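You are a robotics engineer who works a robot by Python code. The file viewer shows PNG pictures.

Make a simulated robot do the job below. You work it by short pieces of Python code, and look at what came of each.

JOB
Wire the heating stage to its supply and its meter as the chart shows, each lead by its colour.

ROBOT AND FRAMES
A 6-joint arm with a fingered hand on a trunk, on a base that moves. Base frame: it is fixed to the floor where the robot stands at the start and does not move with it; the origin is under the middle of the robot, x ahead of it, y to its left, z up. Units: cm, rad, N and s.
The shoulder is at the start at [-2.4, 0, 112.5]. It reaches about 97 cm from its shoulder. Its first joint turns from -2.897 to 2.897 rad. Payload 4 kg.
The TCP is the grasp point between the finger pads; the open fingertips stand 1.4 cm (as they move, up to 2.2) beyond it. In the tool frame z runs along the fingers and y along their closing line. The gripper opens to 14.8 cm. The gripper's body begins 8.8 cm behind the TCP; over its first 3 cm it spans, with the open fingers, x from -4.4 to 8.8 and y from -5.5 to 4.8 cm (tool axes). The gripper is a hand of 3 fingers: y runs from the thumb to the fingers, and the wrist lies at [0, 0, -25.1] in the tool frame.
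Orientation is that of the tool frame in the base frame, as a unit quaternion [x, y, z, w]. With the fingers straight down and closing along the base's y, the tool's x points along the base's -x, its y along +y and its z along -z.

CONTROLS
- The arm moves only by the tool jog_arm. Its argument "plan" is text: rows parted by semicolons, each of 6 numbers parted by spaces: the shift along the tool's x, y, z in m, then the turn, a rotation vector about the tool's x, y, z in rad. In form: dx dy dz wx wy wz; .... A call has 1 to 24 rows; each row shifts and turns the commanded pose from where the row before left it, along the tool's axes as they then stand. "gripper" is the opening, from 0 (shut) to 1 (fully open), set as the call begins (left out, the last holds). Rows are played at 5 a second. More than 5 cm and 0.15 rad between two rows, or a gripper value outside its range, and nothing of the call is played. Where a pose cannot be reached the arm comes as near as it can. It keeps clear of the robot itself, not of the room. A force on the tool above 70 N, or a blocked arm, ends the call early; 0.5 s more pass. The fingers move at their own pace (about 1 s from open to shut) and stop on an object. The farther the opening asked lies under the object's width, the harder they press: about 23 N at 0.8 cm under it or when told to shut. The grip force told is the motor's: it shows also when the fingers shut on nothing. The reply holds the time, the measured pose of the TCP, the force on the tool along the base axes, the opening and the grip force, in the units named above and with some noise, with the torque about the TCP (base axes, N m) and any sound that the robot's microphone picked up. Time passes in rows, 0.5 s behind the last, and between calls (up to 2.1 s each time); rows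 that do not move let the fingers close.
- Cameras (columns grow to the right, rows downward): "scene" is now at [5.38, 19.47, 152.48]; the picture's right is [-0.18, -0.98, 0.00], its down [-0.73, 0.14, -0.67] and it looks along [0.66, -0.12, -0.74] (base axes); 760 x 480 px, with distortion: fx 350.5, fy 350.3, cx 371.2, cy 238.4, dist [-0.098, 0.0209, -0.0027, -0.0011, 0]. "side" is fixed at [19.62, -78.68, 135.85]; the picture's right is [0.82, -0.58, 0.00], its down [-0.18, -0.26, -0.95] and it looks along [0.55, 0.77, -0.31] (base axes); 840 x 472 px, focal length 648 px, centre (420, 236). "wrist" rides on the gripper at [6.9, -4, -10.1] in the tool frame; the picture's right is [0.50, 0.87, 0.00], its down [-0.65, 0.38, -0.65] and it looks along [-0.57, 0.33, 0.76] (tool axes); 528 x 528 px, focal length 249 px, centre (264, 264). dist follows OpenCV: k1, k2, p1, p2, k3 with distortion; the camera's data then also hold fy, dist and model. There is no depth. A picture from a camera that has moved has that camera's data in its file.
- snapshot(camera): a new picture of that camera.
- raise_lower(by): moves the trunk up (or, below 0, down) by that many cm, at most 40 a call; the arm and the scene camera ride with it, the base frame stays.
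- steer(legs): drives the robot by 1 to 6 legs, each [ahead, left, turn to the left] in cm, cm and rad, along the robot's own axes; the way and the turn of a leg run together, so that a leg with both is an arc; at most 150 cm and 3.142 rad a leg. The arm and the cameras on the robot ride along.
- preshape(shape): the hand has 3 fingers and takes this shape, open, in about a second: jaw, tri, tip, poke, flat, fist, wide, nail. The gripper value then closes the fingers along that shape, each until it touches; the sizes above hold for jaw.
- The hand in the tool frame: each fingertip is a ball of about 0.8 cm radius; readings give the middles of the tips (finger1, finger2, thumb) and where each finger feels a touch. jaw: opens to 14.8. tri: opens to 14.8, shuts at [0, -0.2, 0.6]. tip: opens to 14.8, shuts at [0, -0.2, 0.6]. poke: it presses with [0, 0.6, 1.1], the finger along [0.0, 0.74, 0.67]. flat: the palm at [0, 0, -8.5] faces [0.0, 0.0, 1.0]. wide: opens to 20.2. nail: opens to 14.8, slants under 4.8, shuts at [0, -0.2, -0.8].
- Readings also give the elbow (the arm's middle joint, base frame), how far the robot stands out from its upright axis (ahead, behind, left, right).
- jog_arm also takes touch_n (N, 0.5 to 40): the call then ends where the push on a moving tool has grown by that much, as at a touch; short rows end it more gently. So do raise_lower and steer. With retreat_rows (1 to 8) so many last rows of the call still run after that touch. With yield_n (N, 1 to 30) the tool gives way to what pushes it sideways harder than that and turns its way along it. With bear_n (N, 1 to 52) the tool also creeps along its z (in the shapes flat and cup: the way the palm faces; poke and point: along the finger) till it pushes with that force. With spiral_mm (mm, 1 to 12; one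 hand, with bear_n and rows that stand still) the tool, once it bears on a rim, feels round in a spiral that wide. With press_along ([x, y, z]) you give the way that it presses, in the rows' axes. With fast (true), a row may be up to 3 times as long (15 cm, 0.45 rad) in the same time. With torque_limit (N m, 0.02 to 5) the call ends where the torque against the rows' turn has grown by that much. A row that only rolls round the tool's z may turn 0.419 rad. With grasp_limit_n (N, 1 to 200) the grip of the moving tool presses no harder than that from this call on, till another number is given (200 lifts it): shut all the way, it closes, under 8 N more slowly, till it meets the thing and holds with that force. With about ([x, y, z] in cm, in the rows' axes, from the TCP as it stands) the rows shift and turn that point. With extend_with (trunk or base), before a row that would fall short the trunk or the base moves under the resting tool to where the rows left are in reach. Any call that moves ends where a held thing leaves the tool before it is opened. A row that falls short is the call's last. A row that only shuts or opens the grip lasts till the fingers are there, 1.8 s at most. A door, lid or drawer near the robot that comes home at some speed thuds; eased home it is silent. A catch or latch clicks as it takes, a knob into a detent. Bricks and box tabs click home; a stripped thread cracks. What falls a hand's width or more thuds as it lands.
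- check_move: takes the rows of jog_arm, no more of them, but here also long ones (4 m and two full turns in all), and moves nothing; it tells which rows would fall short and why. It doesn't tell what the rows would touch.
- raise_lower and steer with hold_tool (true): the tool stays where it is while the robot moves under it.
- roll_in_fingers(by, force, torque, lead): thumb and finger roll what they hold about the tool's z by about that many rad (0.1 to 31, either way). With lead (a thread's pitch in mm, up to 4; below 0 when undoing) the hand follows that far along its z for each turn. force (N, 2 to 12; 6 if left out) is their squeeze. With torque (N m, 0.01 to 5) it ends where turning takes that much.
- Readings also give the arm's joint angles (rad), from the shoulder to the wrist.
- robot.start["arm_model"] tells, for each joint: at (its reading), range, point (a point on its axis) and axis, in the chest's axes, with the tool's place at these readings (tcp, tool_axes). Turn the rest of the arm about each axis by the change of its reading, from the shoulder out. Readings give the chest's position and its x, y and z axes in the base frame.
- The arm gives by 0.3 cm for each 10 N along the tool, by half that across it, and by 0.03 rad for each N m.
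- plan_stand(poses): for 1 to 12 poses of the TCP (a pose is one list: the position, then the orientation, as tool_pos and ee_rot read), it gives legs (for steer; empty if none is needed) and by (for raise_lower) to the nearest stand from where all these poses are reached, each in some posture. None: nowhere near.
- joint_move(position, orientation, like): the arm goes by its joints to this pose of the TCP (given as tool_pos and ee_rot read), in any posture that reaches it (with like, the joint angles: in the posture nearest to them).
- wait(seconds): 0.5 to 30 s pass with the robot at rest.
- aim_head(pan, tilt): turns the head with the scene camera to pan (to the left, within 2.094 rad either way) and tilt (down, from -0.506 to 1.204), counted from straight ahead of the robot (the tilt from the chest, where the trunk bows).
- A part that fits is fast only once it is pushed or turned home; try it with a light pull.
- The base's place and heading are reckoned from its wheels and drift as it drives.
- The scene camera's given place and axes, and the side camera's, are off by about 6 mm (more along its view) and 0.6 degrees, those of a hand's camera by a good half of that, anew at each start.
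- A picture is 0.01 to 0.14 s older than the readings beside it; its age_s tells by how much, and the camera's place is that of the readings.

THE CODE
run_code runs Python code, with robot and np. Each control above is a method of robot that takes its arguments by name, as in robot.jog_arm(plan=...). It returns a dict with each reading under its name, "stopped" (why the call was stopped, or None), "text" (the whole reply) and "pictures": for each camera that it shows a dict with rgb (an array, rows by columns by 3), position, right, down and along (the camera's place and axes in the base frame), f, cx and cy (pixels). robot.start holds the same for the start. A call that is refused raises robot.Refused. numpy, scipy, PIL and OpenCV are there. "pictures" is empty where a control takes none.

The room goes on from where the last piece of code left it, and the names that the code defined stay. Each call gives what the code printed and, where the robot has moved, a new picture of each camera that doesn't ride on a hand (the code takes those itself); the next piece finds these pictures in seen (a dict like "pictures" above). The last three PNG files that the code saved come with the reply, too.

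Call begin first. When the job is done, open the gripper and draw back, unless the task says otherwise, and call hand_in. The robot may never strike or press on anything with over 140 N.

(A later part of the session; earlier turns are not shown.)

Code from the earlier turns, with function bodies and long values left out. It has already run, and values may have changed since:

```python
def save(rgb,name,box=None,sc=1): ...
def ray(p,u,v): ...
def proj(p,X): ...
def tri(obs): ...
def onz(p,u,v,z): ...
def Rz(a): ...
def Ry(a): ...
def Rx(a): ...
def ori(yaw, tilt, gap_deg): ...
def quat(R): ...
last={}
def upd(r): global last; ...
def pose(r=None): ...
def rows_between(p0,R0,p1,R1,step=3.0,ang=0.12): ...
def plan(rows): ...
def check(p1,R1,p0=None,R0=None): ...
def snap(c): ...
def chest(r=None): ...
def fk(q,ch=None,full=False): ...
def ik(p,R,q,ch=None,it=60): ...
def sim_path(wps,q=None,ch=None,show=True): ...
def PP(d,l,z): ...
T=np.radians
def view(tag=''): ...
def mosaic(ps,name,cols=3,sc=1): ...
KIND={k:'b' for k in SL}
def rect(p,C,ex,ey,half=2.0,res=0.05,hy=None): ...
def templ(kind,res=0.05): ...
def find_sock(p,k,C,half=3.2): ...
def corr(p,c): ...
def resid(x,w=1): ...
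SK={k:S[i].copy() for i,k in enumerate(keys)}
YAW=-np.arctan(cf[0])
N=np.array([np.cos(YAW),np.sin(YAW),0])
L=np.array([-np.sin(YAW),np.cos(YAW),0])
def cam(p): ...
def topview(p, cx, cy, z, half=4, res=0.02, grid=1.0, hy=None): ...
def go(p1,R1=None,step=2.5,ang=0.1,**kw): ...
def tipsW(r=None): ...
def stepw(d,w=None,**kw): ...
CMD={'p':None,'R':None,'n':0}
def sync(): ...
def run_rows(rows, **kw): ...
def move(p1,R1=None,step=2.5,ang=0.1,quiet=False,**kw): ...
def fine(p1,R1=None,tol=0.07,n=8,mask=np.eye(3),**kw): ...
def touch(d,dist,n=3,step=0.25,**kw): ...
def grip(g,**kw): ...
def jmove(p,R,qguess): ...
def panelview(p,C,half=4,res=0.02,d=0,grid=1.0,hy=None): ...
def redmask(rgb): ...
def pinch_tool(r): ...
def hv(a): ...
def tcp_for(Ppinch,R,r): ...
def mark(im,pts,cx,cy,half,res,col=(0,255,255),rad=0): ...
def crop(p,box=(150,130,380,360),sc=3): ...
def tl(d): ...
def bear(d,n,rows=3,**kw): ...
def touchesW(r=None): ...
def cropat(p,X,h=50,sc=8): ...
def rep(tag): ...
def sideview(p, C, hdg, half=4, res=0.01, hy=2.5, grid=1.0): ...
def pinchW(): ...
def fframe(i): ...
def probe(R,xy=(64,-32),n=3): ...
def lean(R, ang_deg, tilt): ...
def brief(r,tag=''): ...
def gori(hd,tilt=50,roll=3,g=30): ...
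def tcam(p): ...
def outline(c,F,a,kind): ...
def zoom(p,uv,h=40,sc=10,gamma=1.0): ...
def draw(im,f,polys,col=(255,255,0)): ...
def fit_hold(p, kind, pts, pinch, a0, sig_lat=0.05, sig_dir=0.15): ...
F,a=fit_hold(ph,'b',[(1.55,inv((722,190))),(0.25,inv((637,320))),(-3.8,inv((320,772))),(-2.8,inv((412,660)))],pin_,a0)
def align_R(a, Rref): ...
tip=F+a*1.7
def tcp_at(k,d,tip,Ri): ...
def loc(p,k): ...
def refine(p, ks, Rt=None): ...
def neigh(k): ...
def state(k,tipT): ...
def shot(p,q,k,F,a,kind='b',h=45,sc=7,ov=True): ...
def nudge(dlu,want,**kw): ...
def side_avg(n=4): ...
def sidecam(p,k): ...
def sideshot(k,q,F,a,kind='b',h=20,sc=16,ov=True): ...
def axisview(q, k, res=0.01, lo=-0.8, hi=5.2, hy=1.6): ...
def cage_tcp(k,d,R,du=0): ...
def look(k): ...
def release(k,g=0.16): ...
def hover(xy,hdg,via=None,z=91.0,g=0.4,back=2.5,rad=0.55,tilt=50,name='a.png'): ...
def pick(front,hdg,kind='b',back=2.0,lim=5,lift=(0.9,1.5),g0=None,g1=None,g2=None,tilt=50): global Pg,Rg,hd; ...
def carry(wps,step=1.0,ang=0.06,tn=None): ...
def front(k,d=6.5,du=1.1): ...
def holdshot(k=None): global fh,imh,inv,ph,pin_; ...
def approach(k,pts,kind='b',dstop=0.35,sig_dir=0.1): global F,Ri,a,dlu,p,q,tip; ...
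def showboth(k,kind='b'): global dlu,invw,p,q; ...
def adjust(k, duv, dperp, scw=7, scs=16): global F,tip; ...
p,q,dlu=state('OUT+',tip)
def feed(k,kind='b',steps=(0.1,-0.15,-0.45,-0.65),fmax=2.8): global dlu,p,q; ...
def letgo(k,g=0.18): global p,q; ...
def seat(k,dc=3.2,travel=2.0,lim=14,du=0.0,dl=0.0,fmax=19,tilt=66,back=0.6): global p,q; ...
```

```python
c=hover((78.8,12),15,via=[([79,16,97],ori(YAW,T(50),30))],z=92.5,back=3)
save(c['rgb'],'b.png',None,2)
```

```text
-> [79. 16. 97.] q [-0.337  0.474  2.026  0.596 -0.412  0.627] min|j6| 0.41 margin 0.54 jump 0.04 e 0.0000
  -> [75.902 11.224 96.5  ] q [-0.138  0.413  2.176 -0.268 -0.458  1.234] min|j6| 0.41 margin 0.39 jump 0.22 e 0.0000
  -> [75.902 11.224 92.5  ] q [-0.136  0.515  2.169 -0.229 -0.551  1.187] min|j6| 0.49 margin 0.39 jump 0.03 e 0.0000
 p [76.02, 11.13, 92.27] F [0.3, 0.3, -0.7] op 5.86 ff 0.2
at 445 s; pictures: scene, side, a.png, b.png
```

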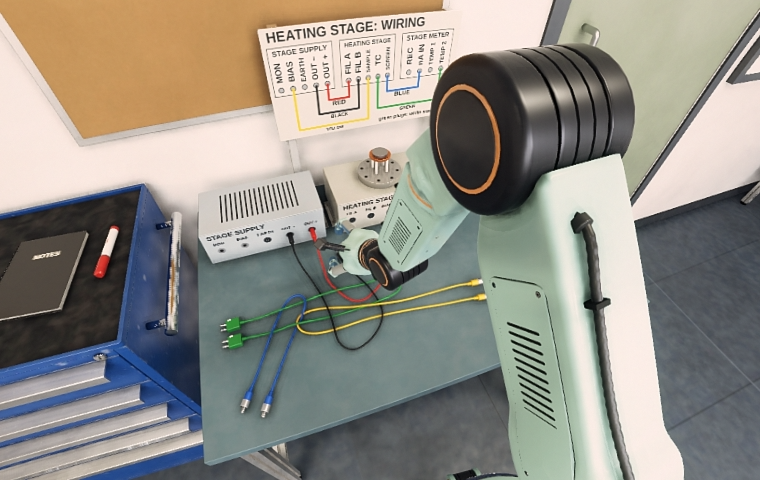

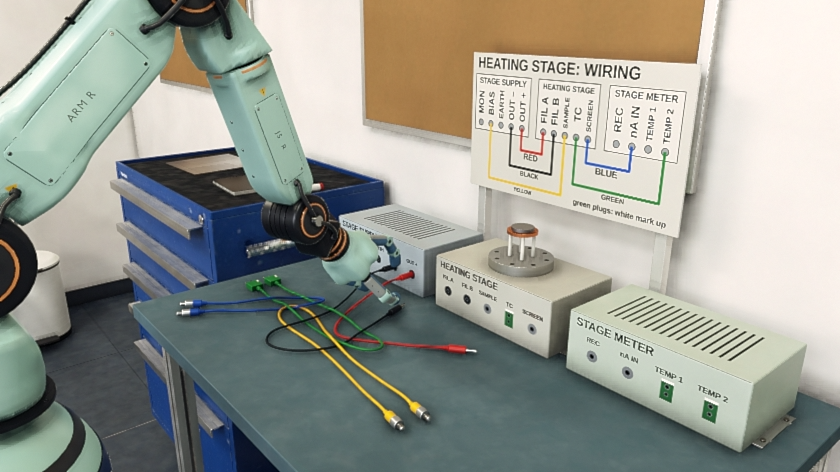

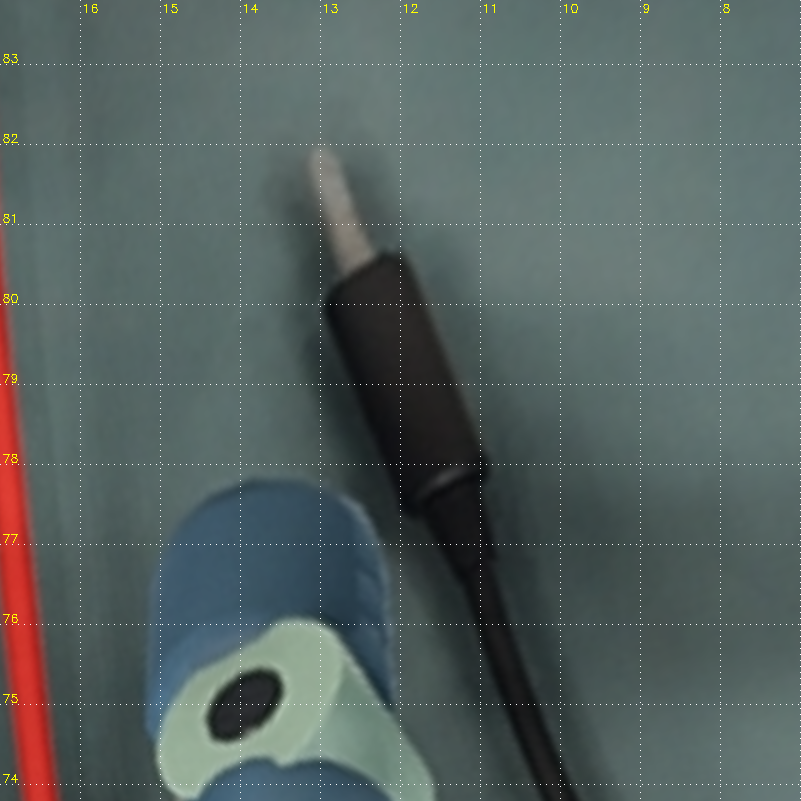

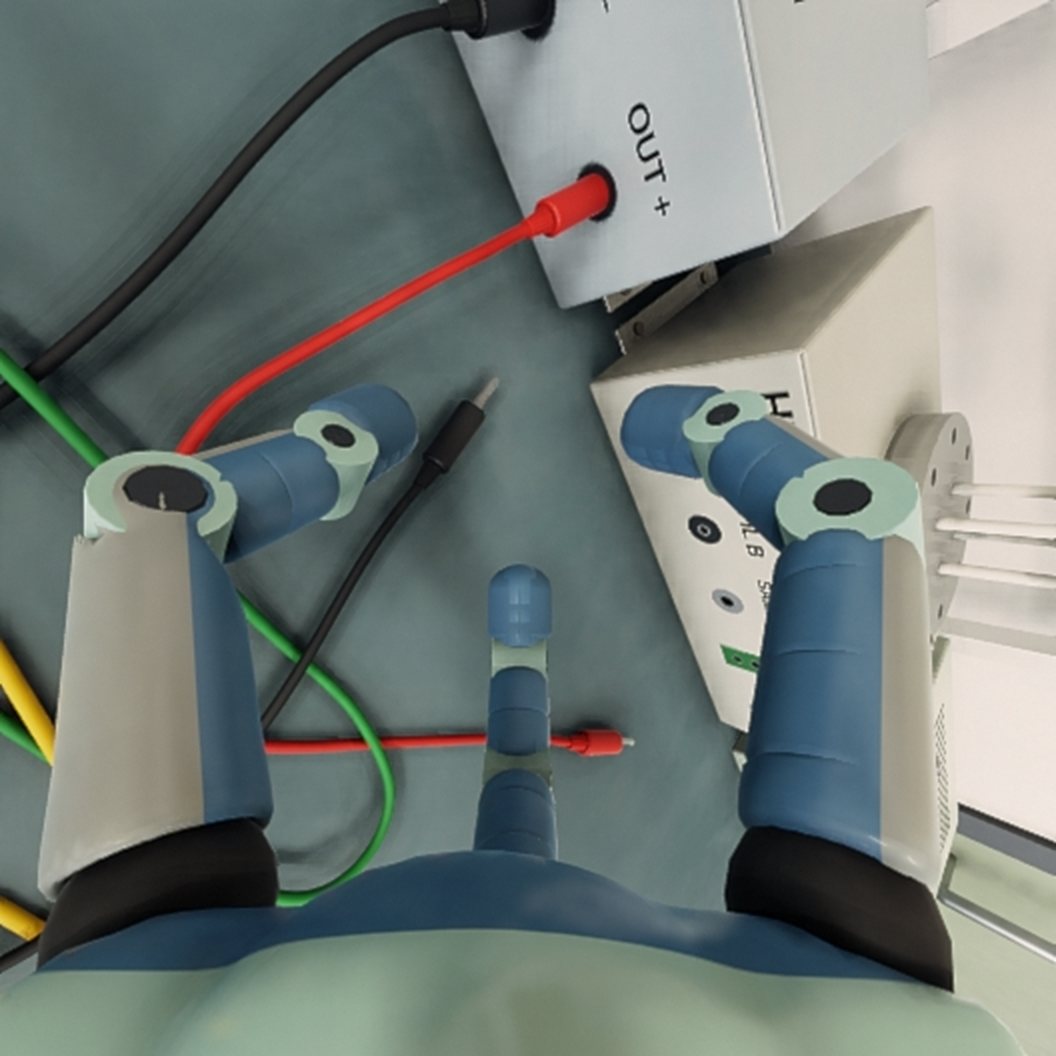

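```python
pick((80.28,12.42),20)
if last.get('touch'):
    carry([([79.5,8,90.2],gori(T(8),50,2)),(front('FILB'),gori(YAW,50,2))])
    import shutil;shutil.copy('b.png','c.png')
    holdshot()
```

```text
err 0.12/0.007 p [78.52, 11.75, 87.63] F [-0.2, -0.9, -0.2] op 2.46 ff 0.2  
down z 87.04 op 2.59 ff 0.1 F [-0.11, 0.46, 3.54] 
    tips [[1.78, 1.13, 0.58], [-1.72, 0.97, 0.69], [0.07, -2.16, 0.6]] 
    touch [None, [-2.5, 0.92, 1.08], [-0.53, -2.19, 1.46]] 
    W [None, [78.84, 9.75, 84.98], [77.95, 13.34, 84.96]] tipz [88.281 85.774 85.934]
down z 86.99 op 1.79 ff 0.0 F [0.17, 0.26, 0.53] 
    tips [[1.41, 0.79, 0.55], [-1.44, 0.95, 0.61], [0.0, -1.66, 0.62]] 
    touch [None, None, [-0.47, -1.88, 1.54]] 
    W [None, None, [78.17, 13.19, 85.01]] tipz [87.874 85.957 86.003]
closed z 86.72 op 1.05 ff 5.2 F [-1.75, 0.94, 5.09] 
    tips [[0.61, 0.39, 0.32], [-1.06, 0.77, 0.52], [0.02, -1.1, 0.53]] 
    touch [None, [-1.02, 0.34, 0.67], [-0.39, -0.89, 0.87]] 
    W [None, [78.77, 11.09, 85.72], [78.4, 12.43, 85.58]] tipz [87.069 85.94  86.002]
lift z 87.38 op 1.01 ff 5.0 F [0.27, -0.01, -0.08] 
    tips [[0.61, 0.39, 0.32], [-1.19, 0.76, 0.66], [0.01, -1.17, 0.58]] 
    touch [None, [-1.06, 0.06, 0.73], [-0.44, -0.78, 0.85]] 
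    W [None, [78.58, 11.12, 86.21], [78.38, 12.16, 86.26]] tipz [87.729 86.418 86.598]
lift z 88.77 op 1.01 ff 4.7 F [0.0, 0.02, 0.42] 
    tips [[0.61, 0.39, 0.32], [-1.19, 0.76, 0.66], [0.01, -1.17, 0.58]] 
    touch [None, [-1.12, 0.03, 0.66], [-0.44, -0.82, 0.87]] 
    W [None, [78.66, 11.06, 87.6], [78.54, 12.16, 87.62]] tipz [89.119 87.808 87.988]
  -> [79.5  8.  90.2] q [-0.107  0.605  2.064 -0.077 -0.533  1.108] min|j6| 0.53 margin 0.50 jump 0.08 e 0.0000
  -> [81.248  1.766 90.14 ] q [ 0.008  0.622  2.018 -0.178 -0.509  1.177] min|j6| 0.51 margin 0.51 jump 0.02 e 0.0000
err 0.11/0.004 p [79.41, 7.99, 90.14] F [-0.9, 0.0, 0.2] op 1.01 ff 5.6  {'touch': [None, [-1.11, 0.12, 0.63], [-0.48, -0.77, 0.73]]}
err 0.12/0.004 p [81.18, 1.78, 90.04] F [-0.5, -0.2, 0.9] op 1.01 ff 5.1  {'touch': [None, [-1.11, 0.07, 0.7], [-0.42, -0.81, 0.72]]}
pinch [-0.745 -0.367  0.705] ff 5.5 [None, [-1.08, 0.08, 0.72], [-0.38, -0.82, 0.69]]
at 465 s; pictures: scene, side, c.png, b.png
```

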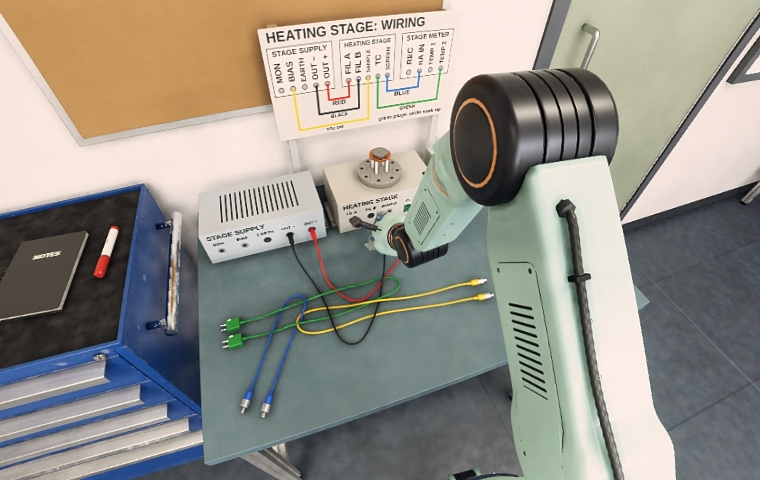

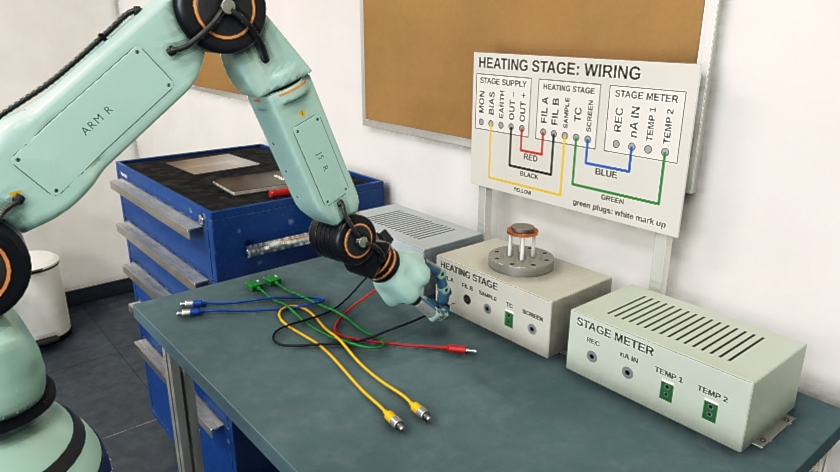

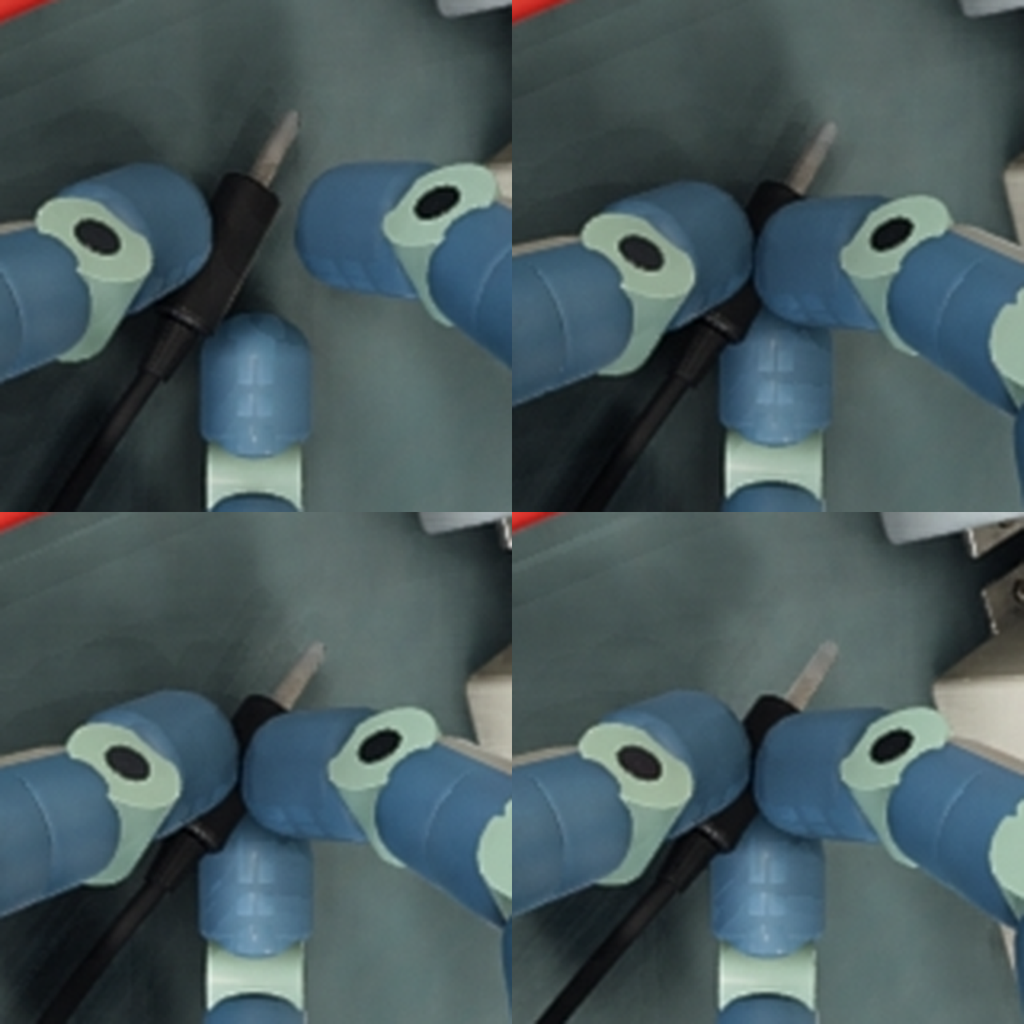

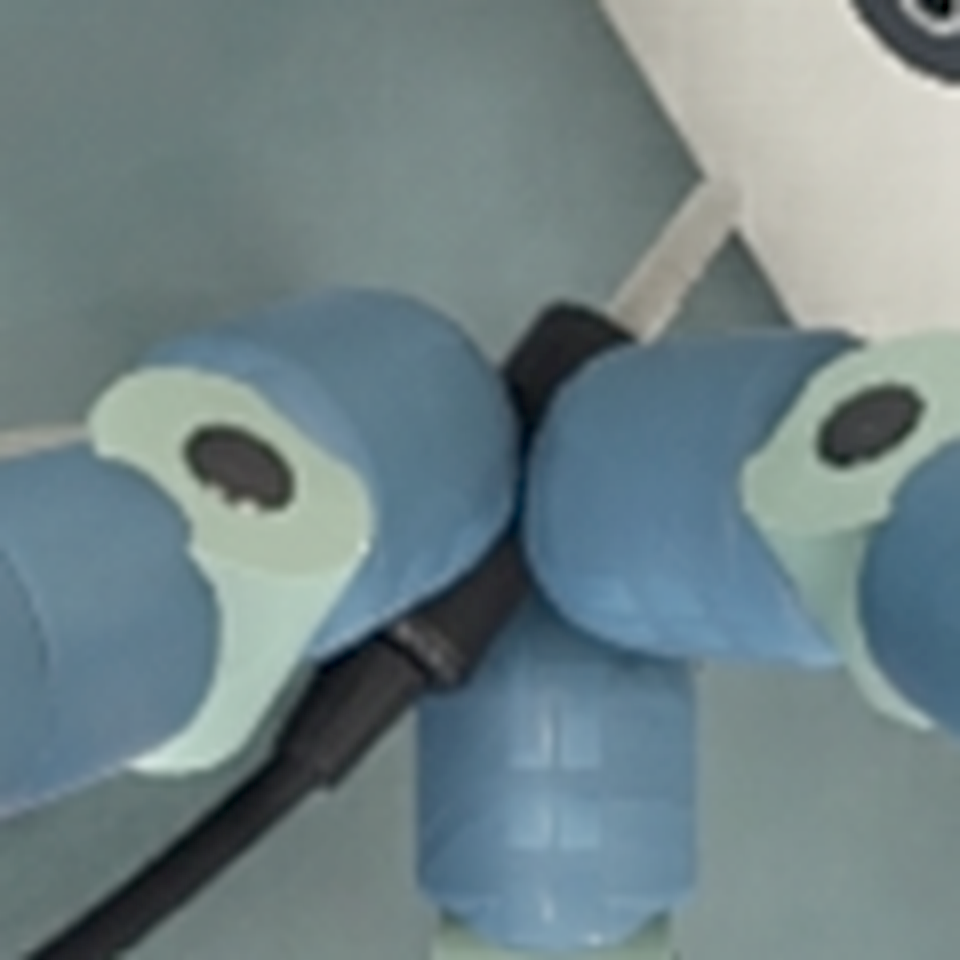

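```python
approach('FILB',[(1.55,(720,197)),(0.25,(632,322)),(-3.8,(303,762)),(-2.8,(400,655))],dstop=0.45)
```

```text
fit F [0.502 0.154 2.292] a [0.608 0.263 0.749] yaw/pitch dev deg [-4.389 -1.311] pinch s -2.08 res [ 0.6  0.1 -0.4  0.4  1.4  1.  -1.6 -1.4  0.3 -0.3 -0.8 -0.1]
  -> [81.981  1.861 90.169] q [-0.039  0.625  1.984  0.079 -0.45   0.999] min|j6| 0.45 margin 0.56 jump 0.13 e 0.0000
err 0.13/0.007 p [82.04, 1.91, 90.06] F [-0.1, 1.0, -0.1] op 1.01 ff 5.0  {'touch': [None, [-1.01, 0.07, 0.73], [-0.45, -0.8, 0.68]]}
tip d,l,u [ 1.978 -0.028 -0.099] socks ['FILA', 'FILB'] F [-0.28, 0.39, -0.39] ff 5.4 touch [None, [-1.02, 0.15, 0.72], [-0.38, -0.81, 0.78]]
tip d,l,u [ 0.873  0.039 -0.007] socks ['FILA', 'FILB'] F [-0.35, 0.22, -0.5] ff 5.2 touch [None, [-1.0, 0.18, 0.73], [-0.44, -0.77, 0.78]]
tip d,l,u [0.471 0.072 0.066] socks ['FILA', 'FILB'] F [0.05, -0.13, 0.33] ff 5.4 touch [None, [-1.07, 0.13, 0.76], [-0.36, -0.88, 0.79]]
at 470 s; pictures: scene, side, a.png
```

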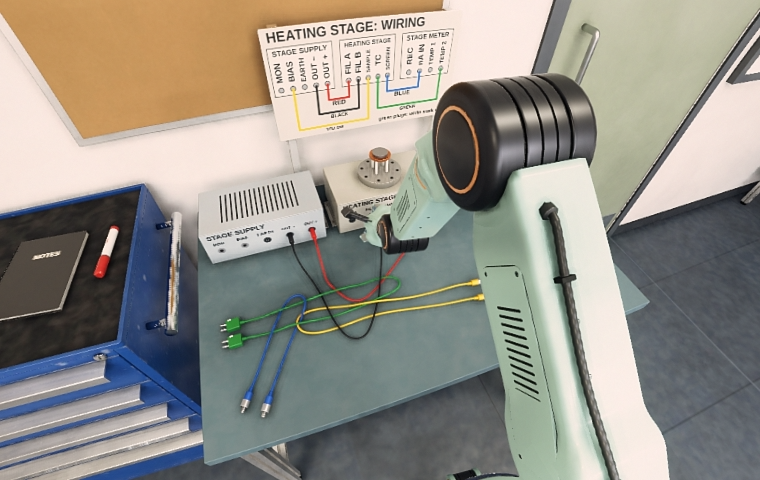

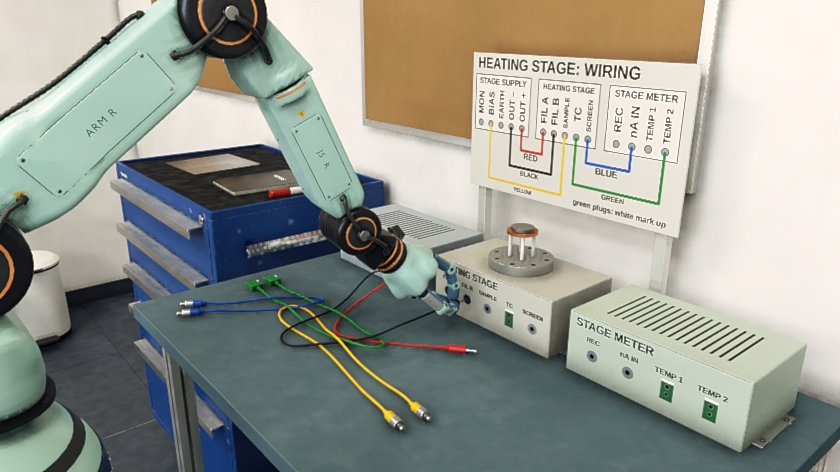

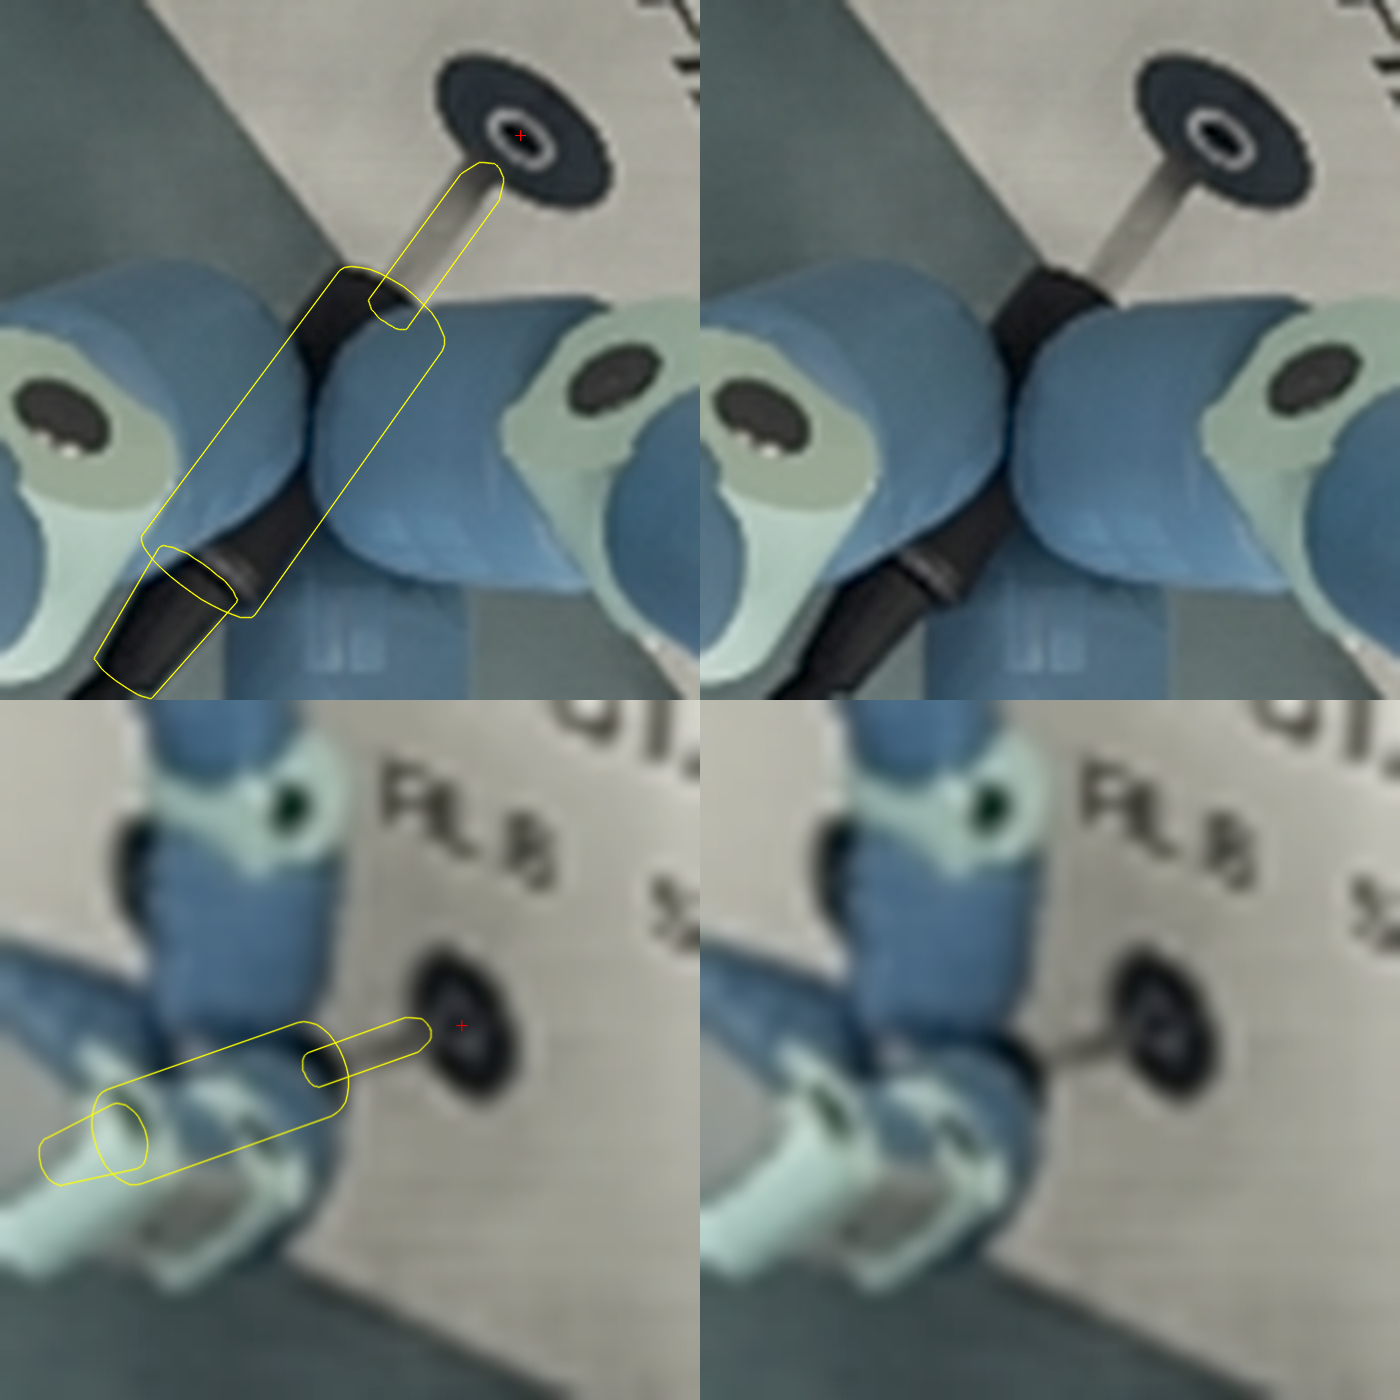

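```python
adjust('FILB',(-4,-3),3)
p,q,dlu=state('FILB',tip)
feed('FILB',steps=(0.12,-0.15,-0.42,-0.58))
```

```text
shift fwd,left,up 0.017035293042779523 0.01796250455789367 -0.049521110871137836
tip d,l,u [0.453 0.089 0.009] socks ['FILA', 'FILB'] F [0.23, 0.03, -0.52] ff 5.5 touch [None, [-0.96, 0.13, 0.67], [-0.38, -0.78, 0.73]]
tip d,l,u [ 0.13  -0.004  0.004] socks ['FILA', 'FILB'] F [0.38, 0.35, -0.16] ff 5.5 touch [None, [-1.02, 0.13, 0.64], [-0.36, -0.9, 0.73]]
tip d,l,u [-0.141 -0.085 -0.037] socks ['FILA', 'FILB'] F [-0.37, 0.22, -0.07] ff 5.6 touch [None, [-1.06, 0.12, 0.72], [-0.36, -0.83, 0.78]]
tip d,l,u [-0.382  0.003  0.028] socks ['FILA', 'FILB'] F [-0.39, -0.23, -0.19] ff 5.4 touch [None, [-1.03, 0.11, 0.56], [-0.44, -0.76, 0.65]]
tip d,l,u [-0.502  0.019  0.074] socks ['FILA', 'FILB'] F [-2.85, 0.19, 0.03] ff 5.1 touch [None, [-1.0, 0.13, 0.67], [-0.35, -0.81, 0.67]]
at 475 s; pictures: scene, side, a.png
```

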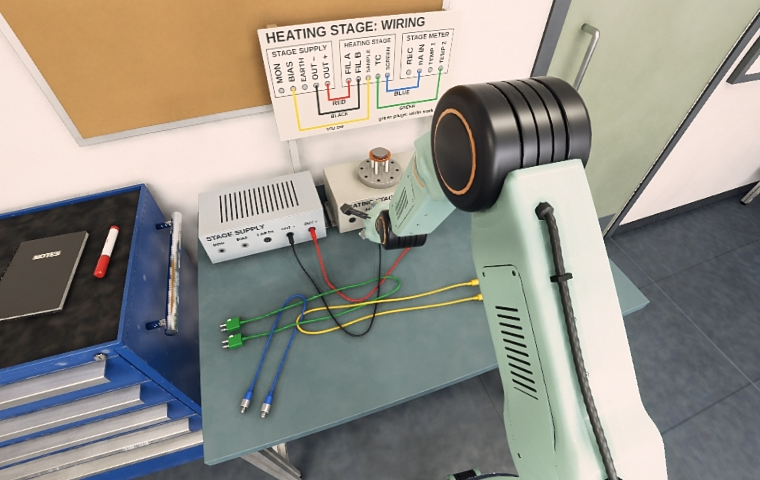

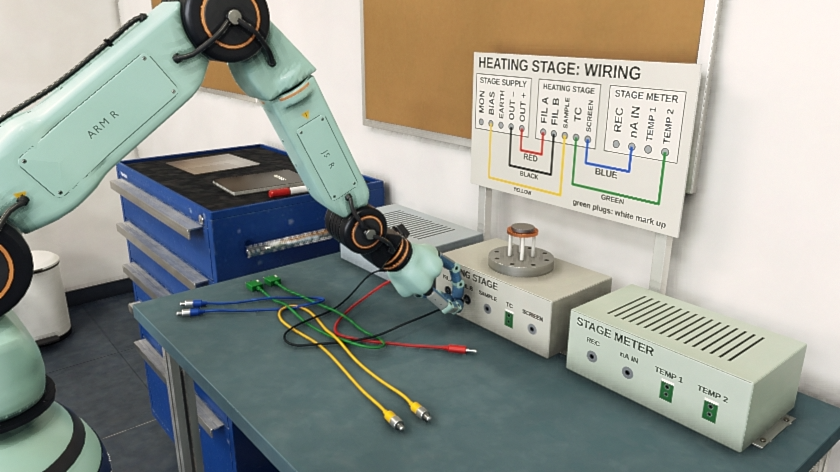

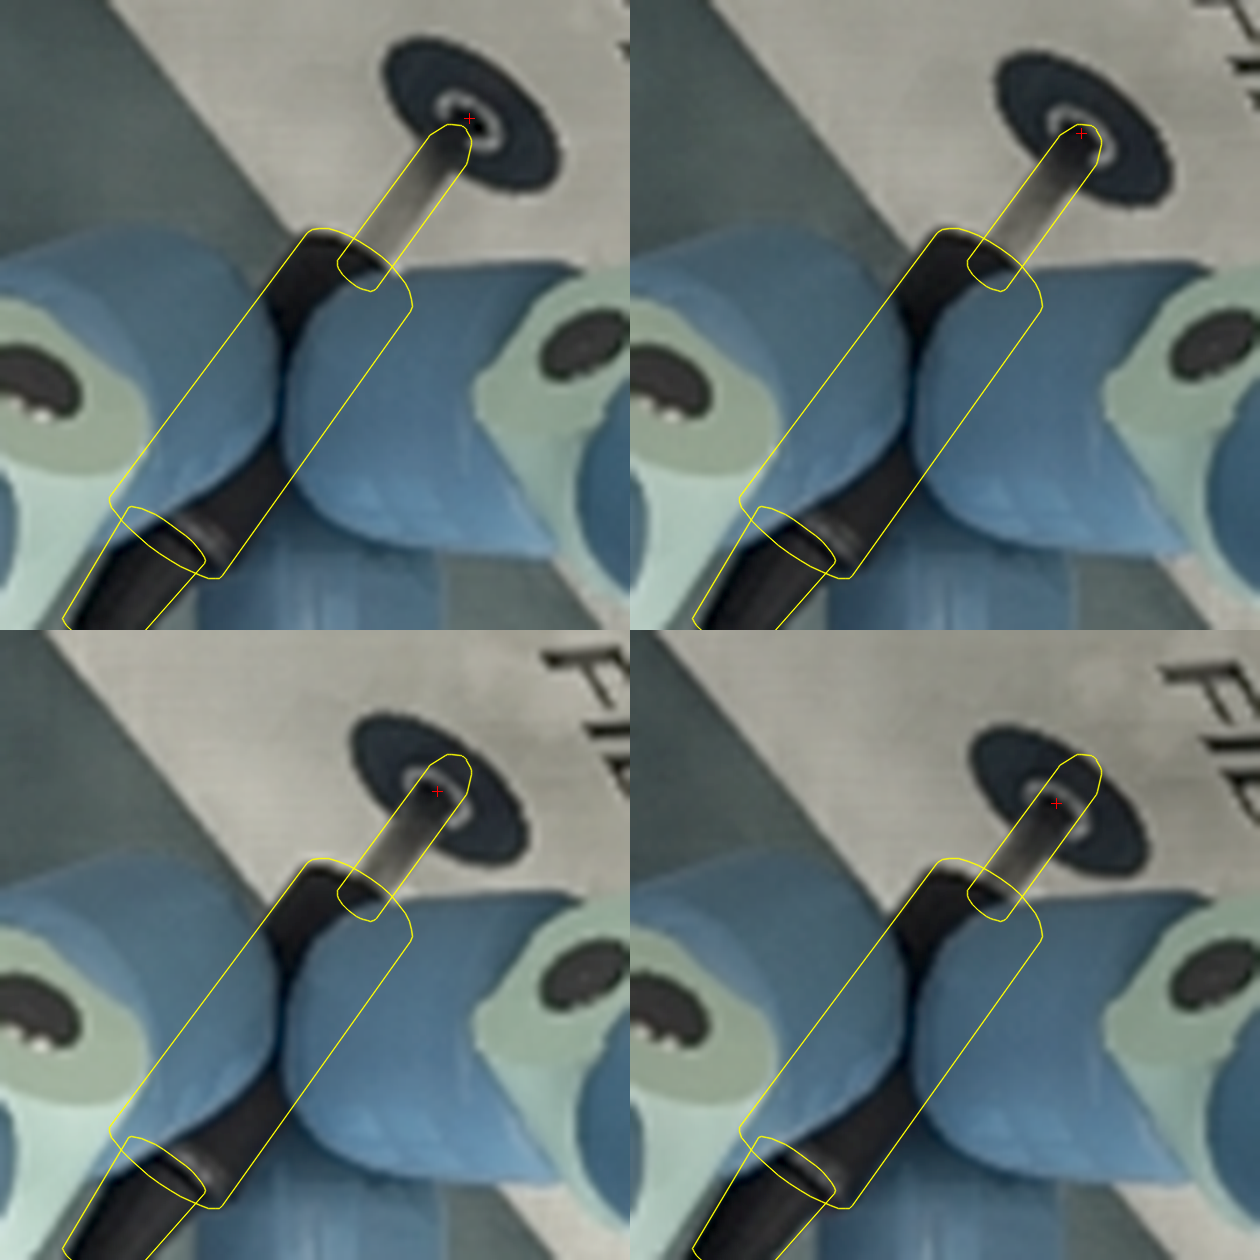

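```python
nudge(dlu*[1,0,0],[-0.68,0,0]);brief(last)
letgo('FILB')
```

```text
p [84.66, 1.99, 90.23] F [-4.8, -0.1, -0.2] op 1.0 ff 4.7  {'touch': [None, [-1.11, 0.01, 0.63], [-0.4, -0.81, 0.83]]}
grip p [84.62, 2.0, 90.25] F [-0.4, 0.2, -0.2] op 2.78 ff 0.2  {'mean force': [-0.41, 0.05, -0.09]}
   tips [[1.86, 1.1, 0.48], [-1.89, 1.08, 0.53], [0.02, -2.18, 0.6]]
TCP d,l,u [3.134 0.074 1.245] F [-0.443 -0.027 -0.25 ] ff 0.0 tips [[1.81, 0.98, 0.58], [-1.89, 1.08, 0.53], [0.02, -2.18, 0.6]] None
at 478 s; pictures: scene, side, a.png, b.png
```

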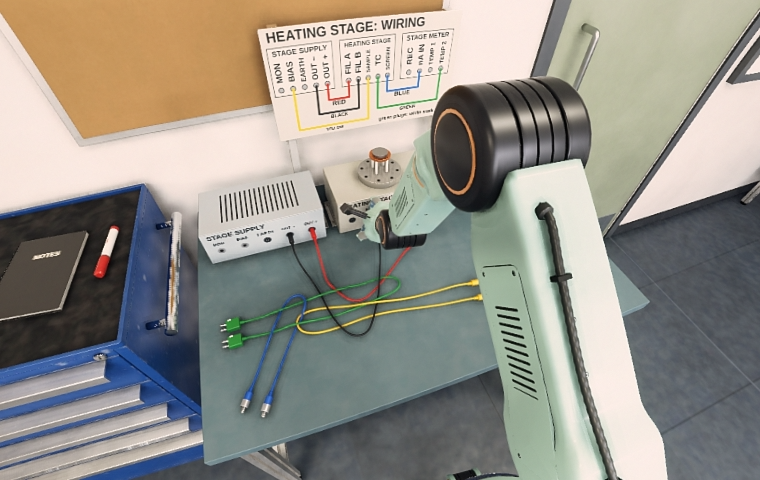

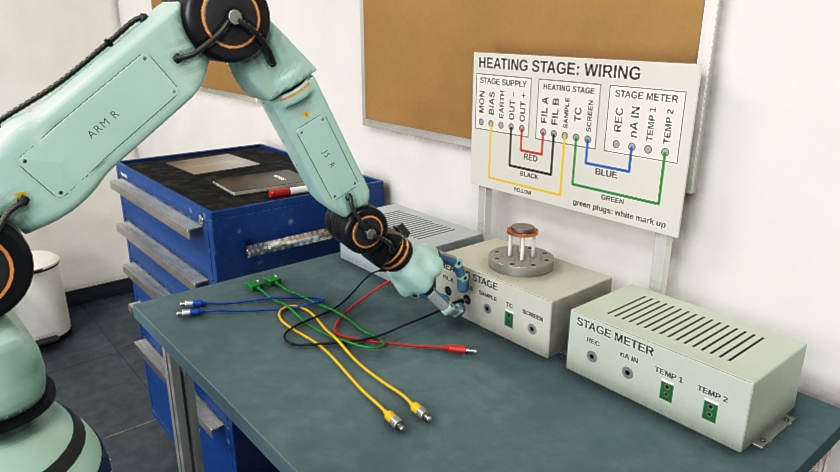

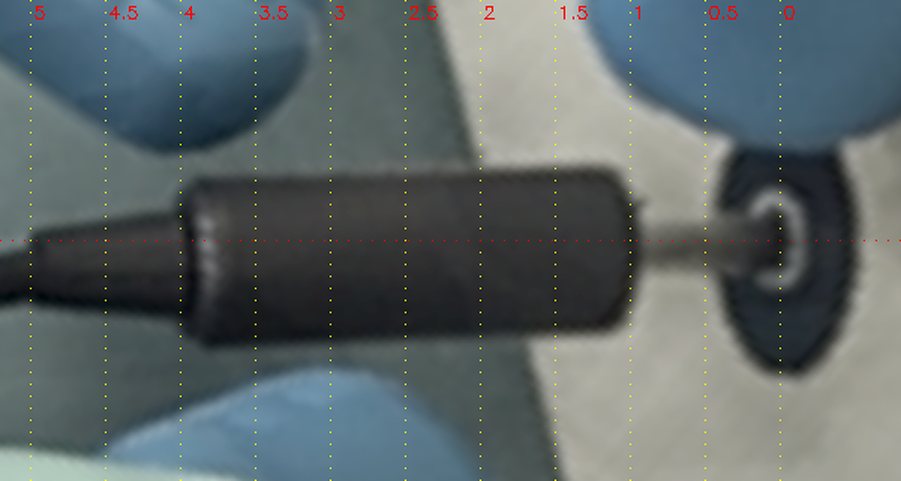

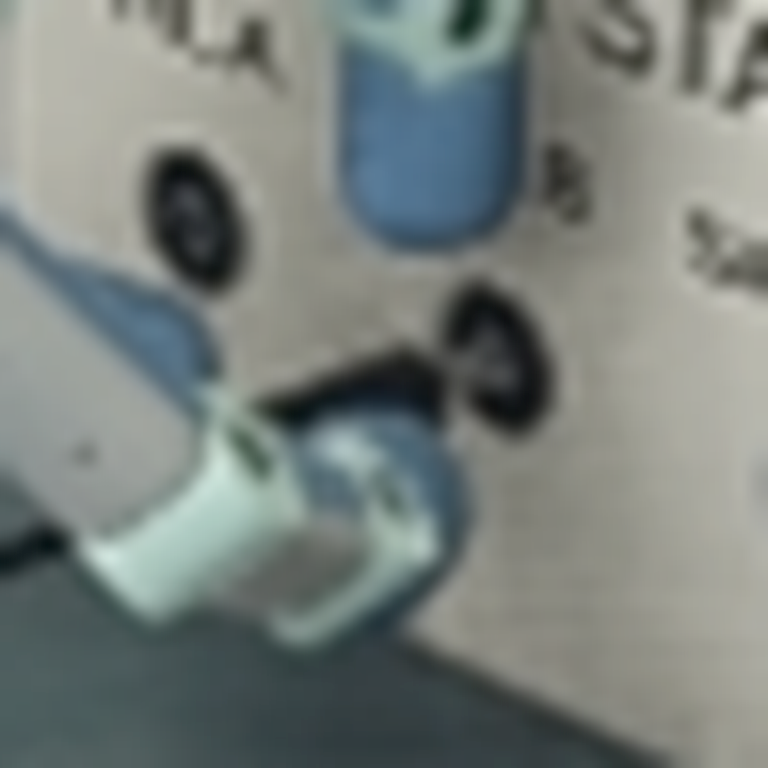

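```python
upd(robot.wait(seconds=0.5));brief(last)
seat('FILB',dc=3.05,du=0.05,travel=2.2)
```

```text
 p [84.62, 2.0, 90.25] F [0.2, 0.7, 0.9] op 2.78 ff 0.0  {'mean force': [0.21, -0.16, -0.25]}
  -> [84.188  1.985 89.314] q [-0.003  0.782  1.995 -0.082 -0.921  1.067] min|j6| 0.48 margin 0.57 jump 0.09 e 0.0000
['FILA', 'SAMPLE', 'TC'] [0.086 0.054 0.117] [-0.25, -0.06, 0.29]
grip p [84.32, 1.93, 89.24] F [1.5, -0.7, 1.0] op 1.0 ff 9.3  {'mean force': [0.03, -0.26, 0.18], 'touch': [[0.44, 0.28, 0.73], [-0.56, 0.16, 0.46], [-0.04, -0.77, 0.42]]}
   tips [[0.97, 0.58, 0.39], [-1.03, 0.6, 0.62], [0.0, -1.32, 0.49]]
TCP d,l,u [3.396 0.038 0.209] F [ 1.07  -0.842  0.21 ] ff 10.6 tips [[0.97, 0.58, 0.39], [-0.85, 0.58, 0.66], [0.0, -1.32, 0.49]] [[0.62, 0.26, 0.71], [-0.53, 0.2, 0.46], [-0.08, -0.77, 0.36]]
  push 0.3 F [-2.8, -0.5, 1.3] d 3.34 None None
  push 0.6 F [-2.7, -0.5, 1.4] d 3.07 None None
  push 0.9 F [-5.3, -0.8, 2.5] d 2.85 None None
  push 1.2 F [-7.7, -2.2, 2.6] d 2.64 None None
  push 1.5 F [-11.6, -1.2, 3.4] d 2.52 None None
  push 1.8 F [-9.9, -1.3, 4.8] d 2.23 snap None
TCP d,l,u [ 2.145 -0.034  0.345] F [-9.59  -1.388  3.97 ] ff 14.3 tips [[0.85, 0.45, 0.47], [-1.03, 0.43, 0.65], [0.0, -1.32, 0.49]] [[0.61, 0.25, 1.06], [-0.53, 0.19, 0.47], [-0.09, -0.87, 0.37]]
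grip p [85.46, 1.99, 89.28] F [0.1, 1.1, -0.2] op 2.41 ff 0.1  {'mean force': [-0.4, -0.39, 0.26]}
   tips [[1.72, 0.96, 0.43], [-1.77, 1.08, 0.59], [-0.01, -1.99, 0.61]]
err 0.17/0.009 p [82.72, 1.92, 92.95] F [-0.1, -0.8, -0.6] op 4.95 ff 0.1  
TCP d,l,u [ 4.939 -0.061  3.912] F [-0.14  0.    0.03] ff 0.1 tips [[2.9, 1.69, 0.56], [-2.95, 1.7, 0.54], [0.06, -3.32, 0.59]] None
at 496 s; pictures: scene, side, a.png
```

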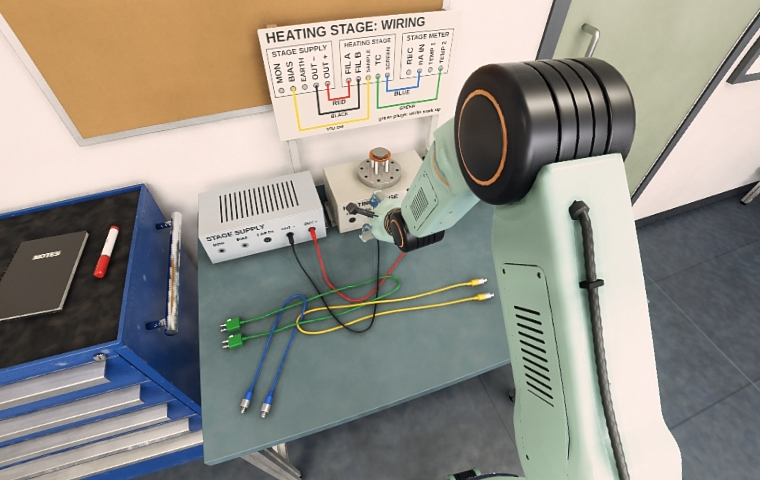

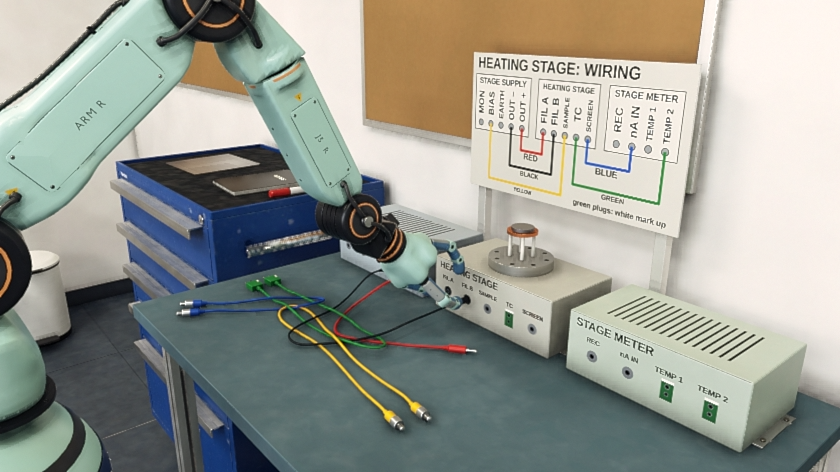

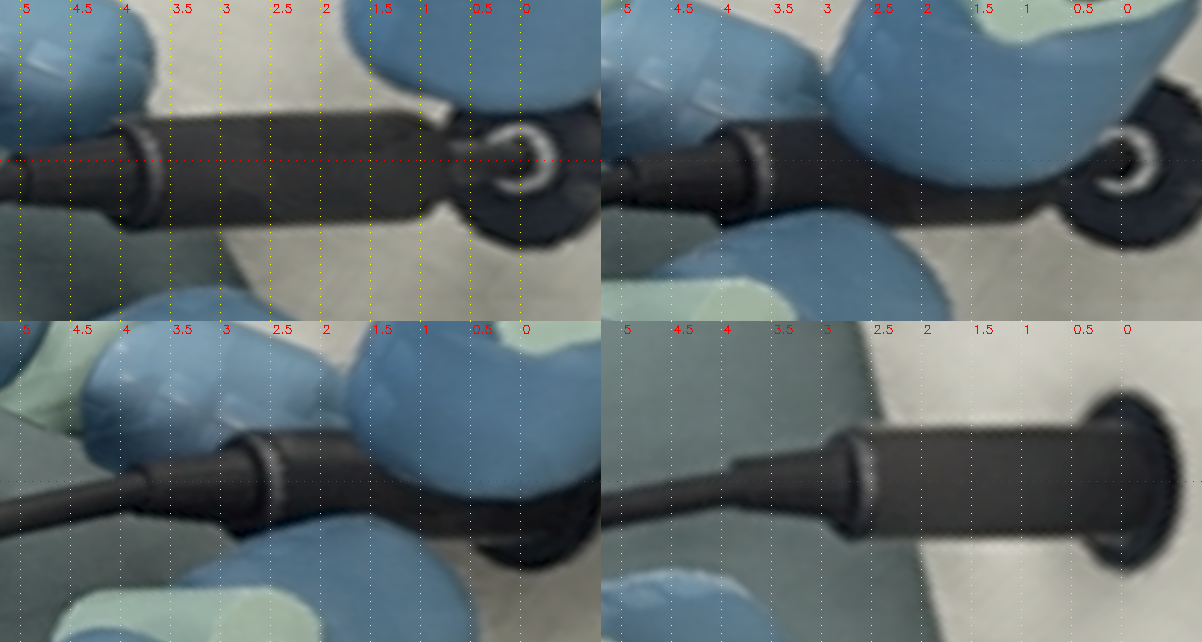

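```python
c=hover((78.8,-6.2),-48,via=[([80,0,97],ori(YAW,T(50),30))],z=92.5,back=2.0)
save(c['rgb'],'b.png',None,2)
```

```text
-> [80.  0. 97.] q [ 0.033  0.444  2.075 -0.226 -0.389  1.191] min|j6| 0.39 margin 0.49 jump 0.03 e 0.0000
  -> [77.462 -4.714 96.5  ] q [-0.194  0.522  1.934  1.526 -0.716  0.356] min|j6| 0.39 margin 0.47 jump 0.15 e 0.0000
  -> [77.462 -4.714 92.5  ] q [-0.191  0.609  1.928  1.431 -0.722  0.479] min|j6| 0.72 margin 0.63 jump 0.04 e 0.0000
 p [77.44, -4.81, 92.38] F [0.1, 0.4, 1.7] op 5.8 ff 0.0
at 500 s; pictures: scene, side, a.png, b.png
```

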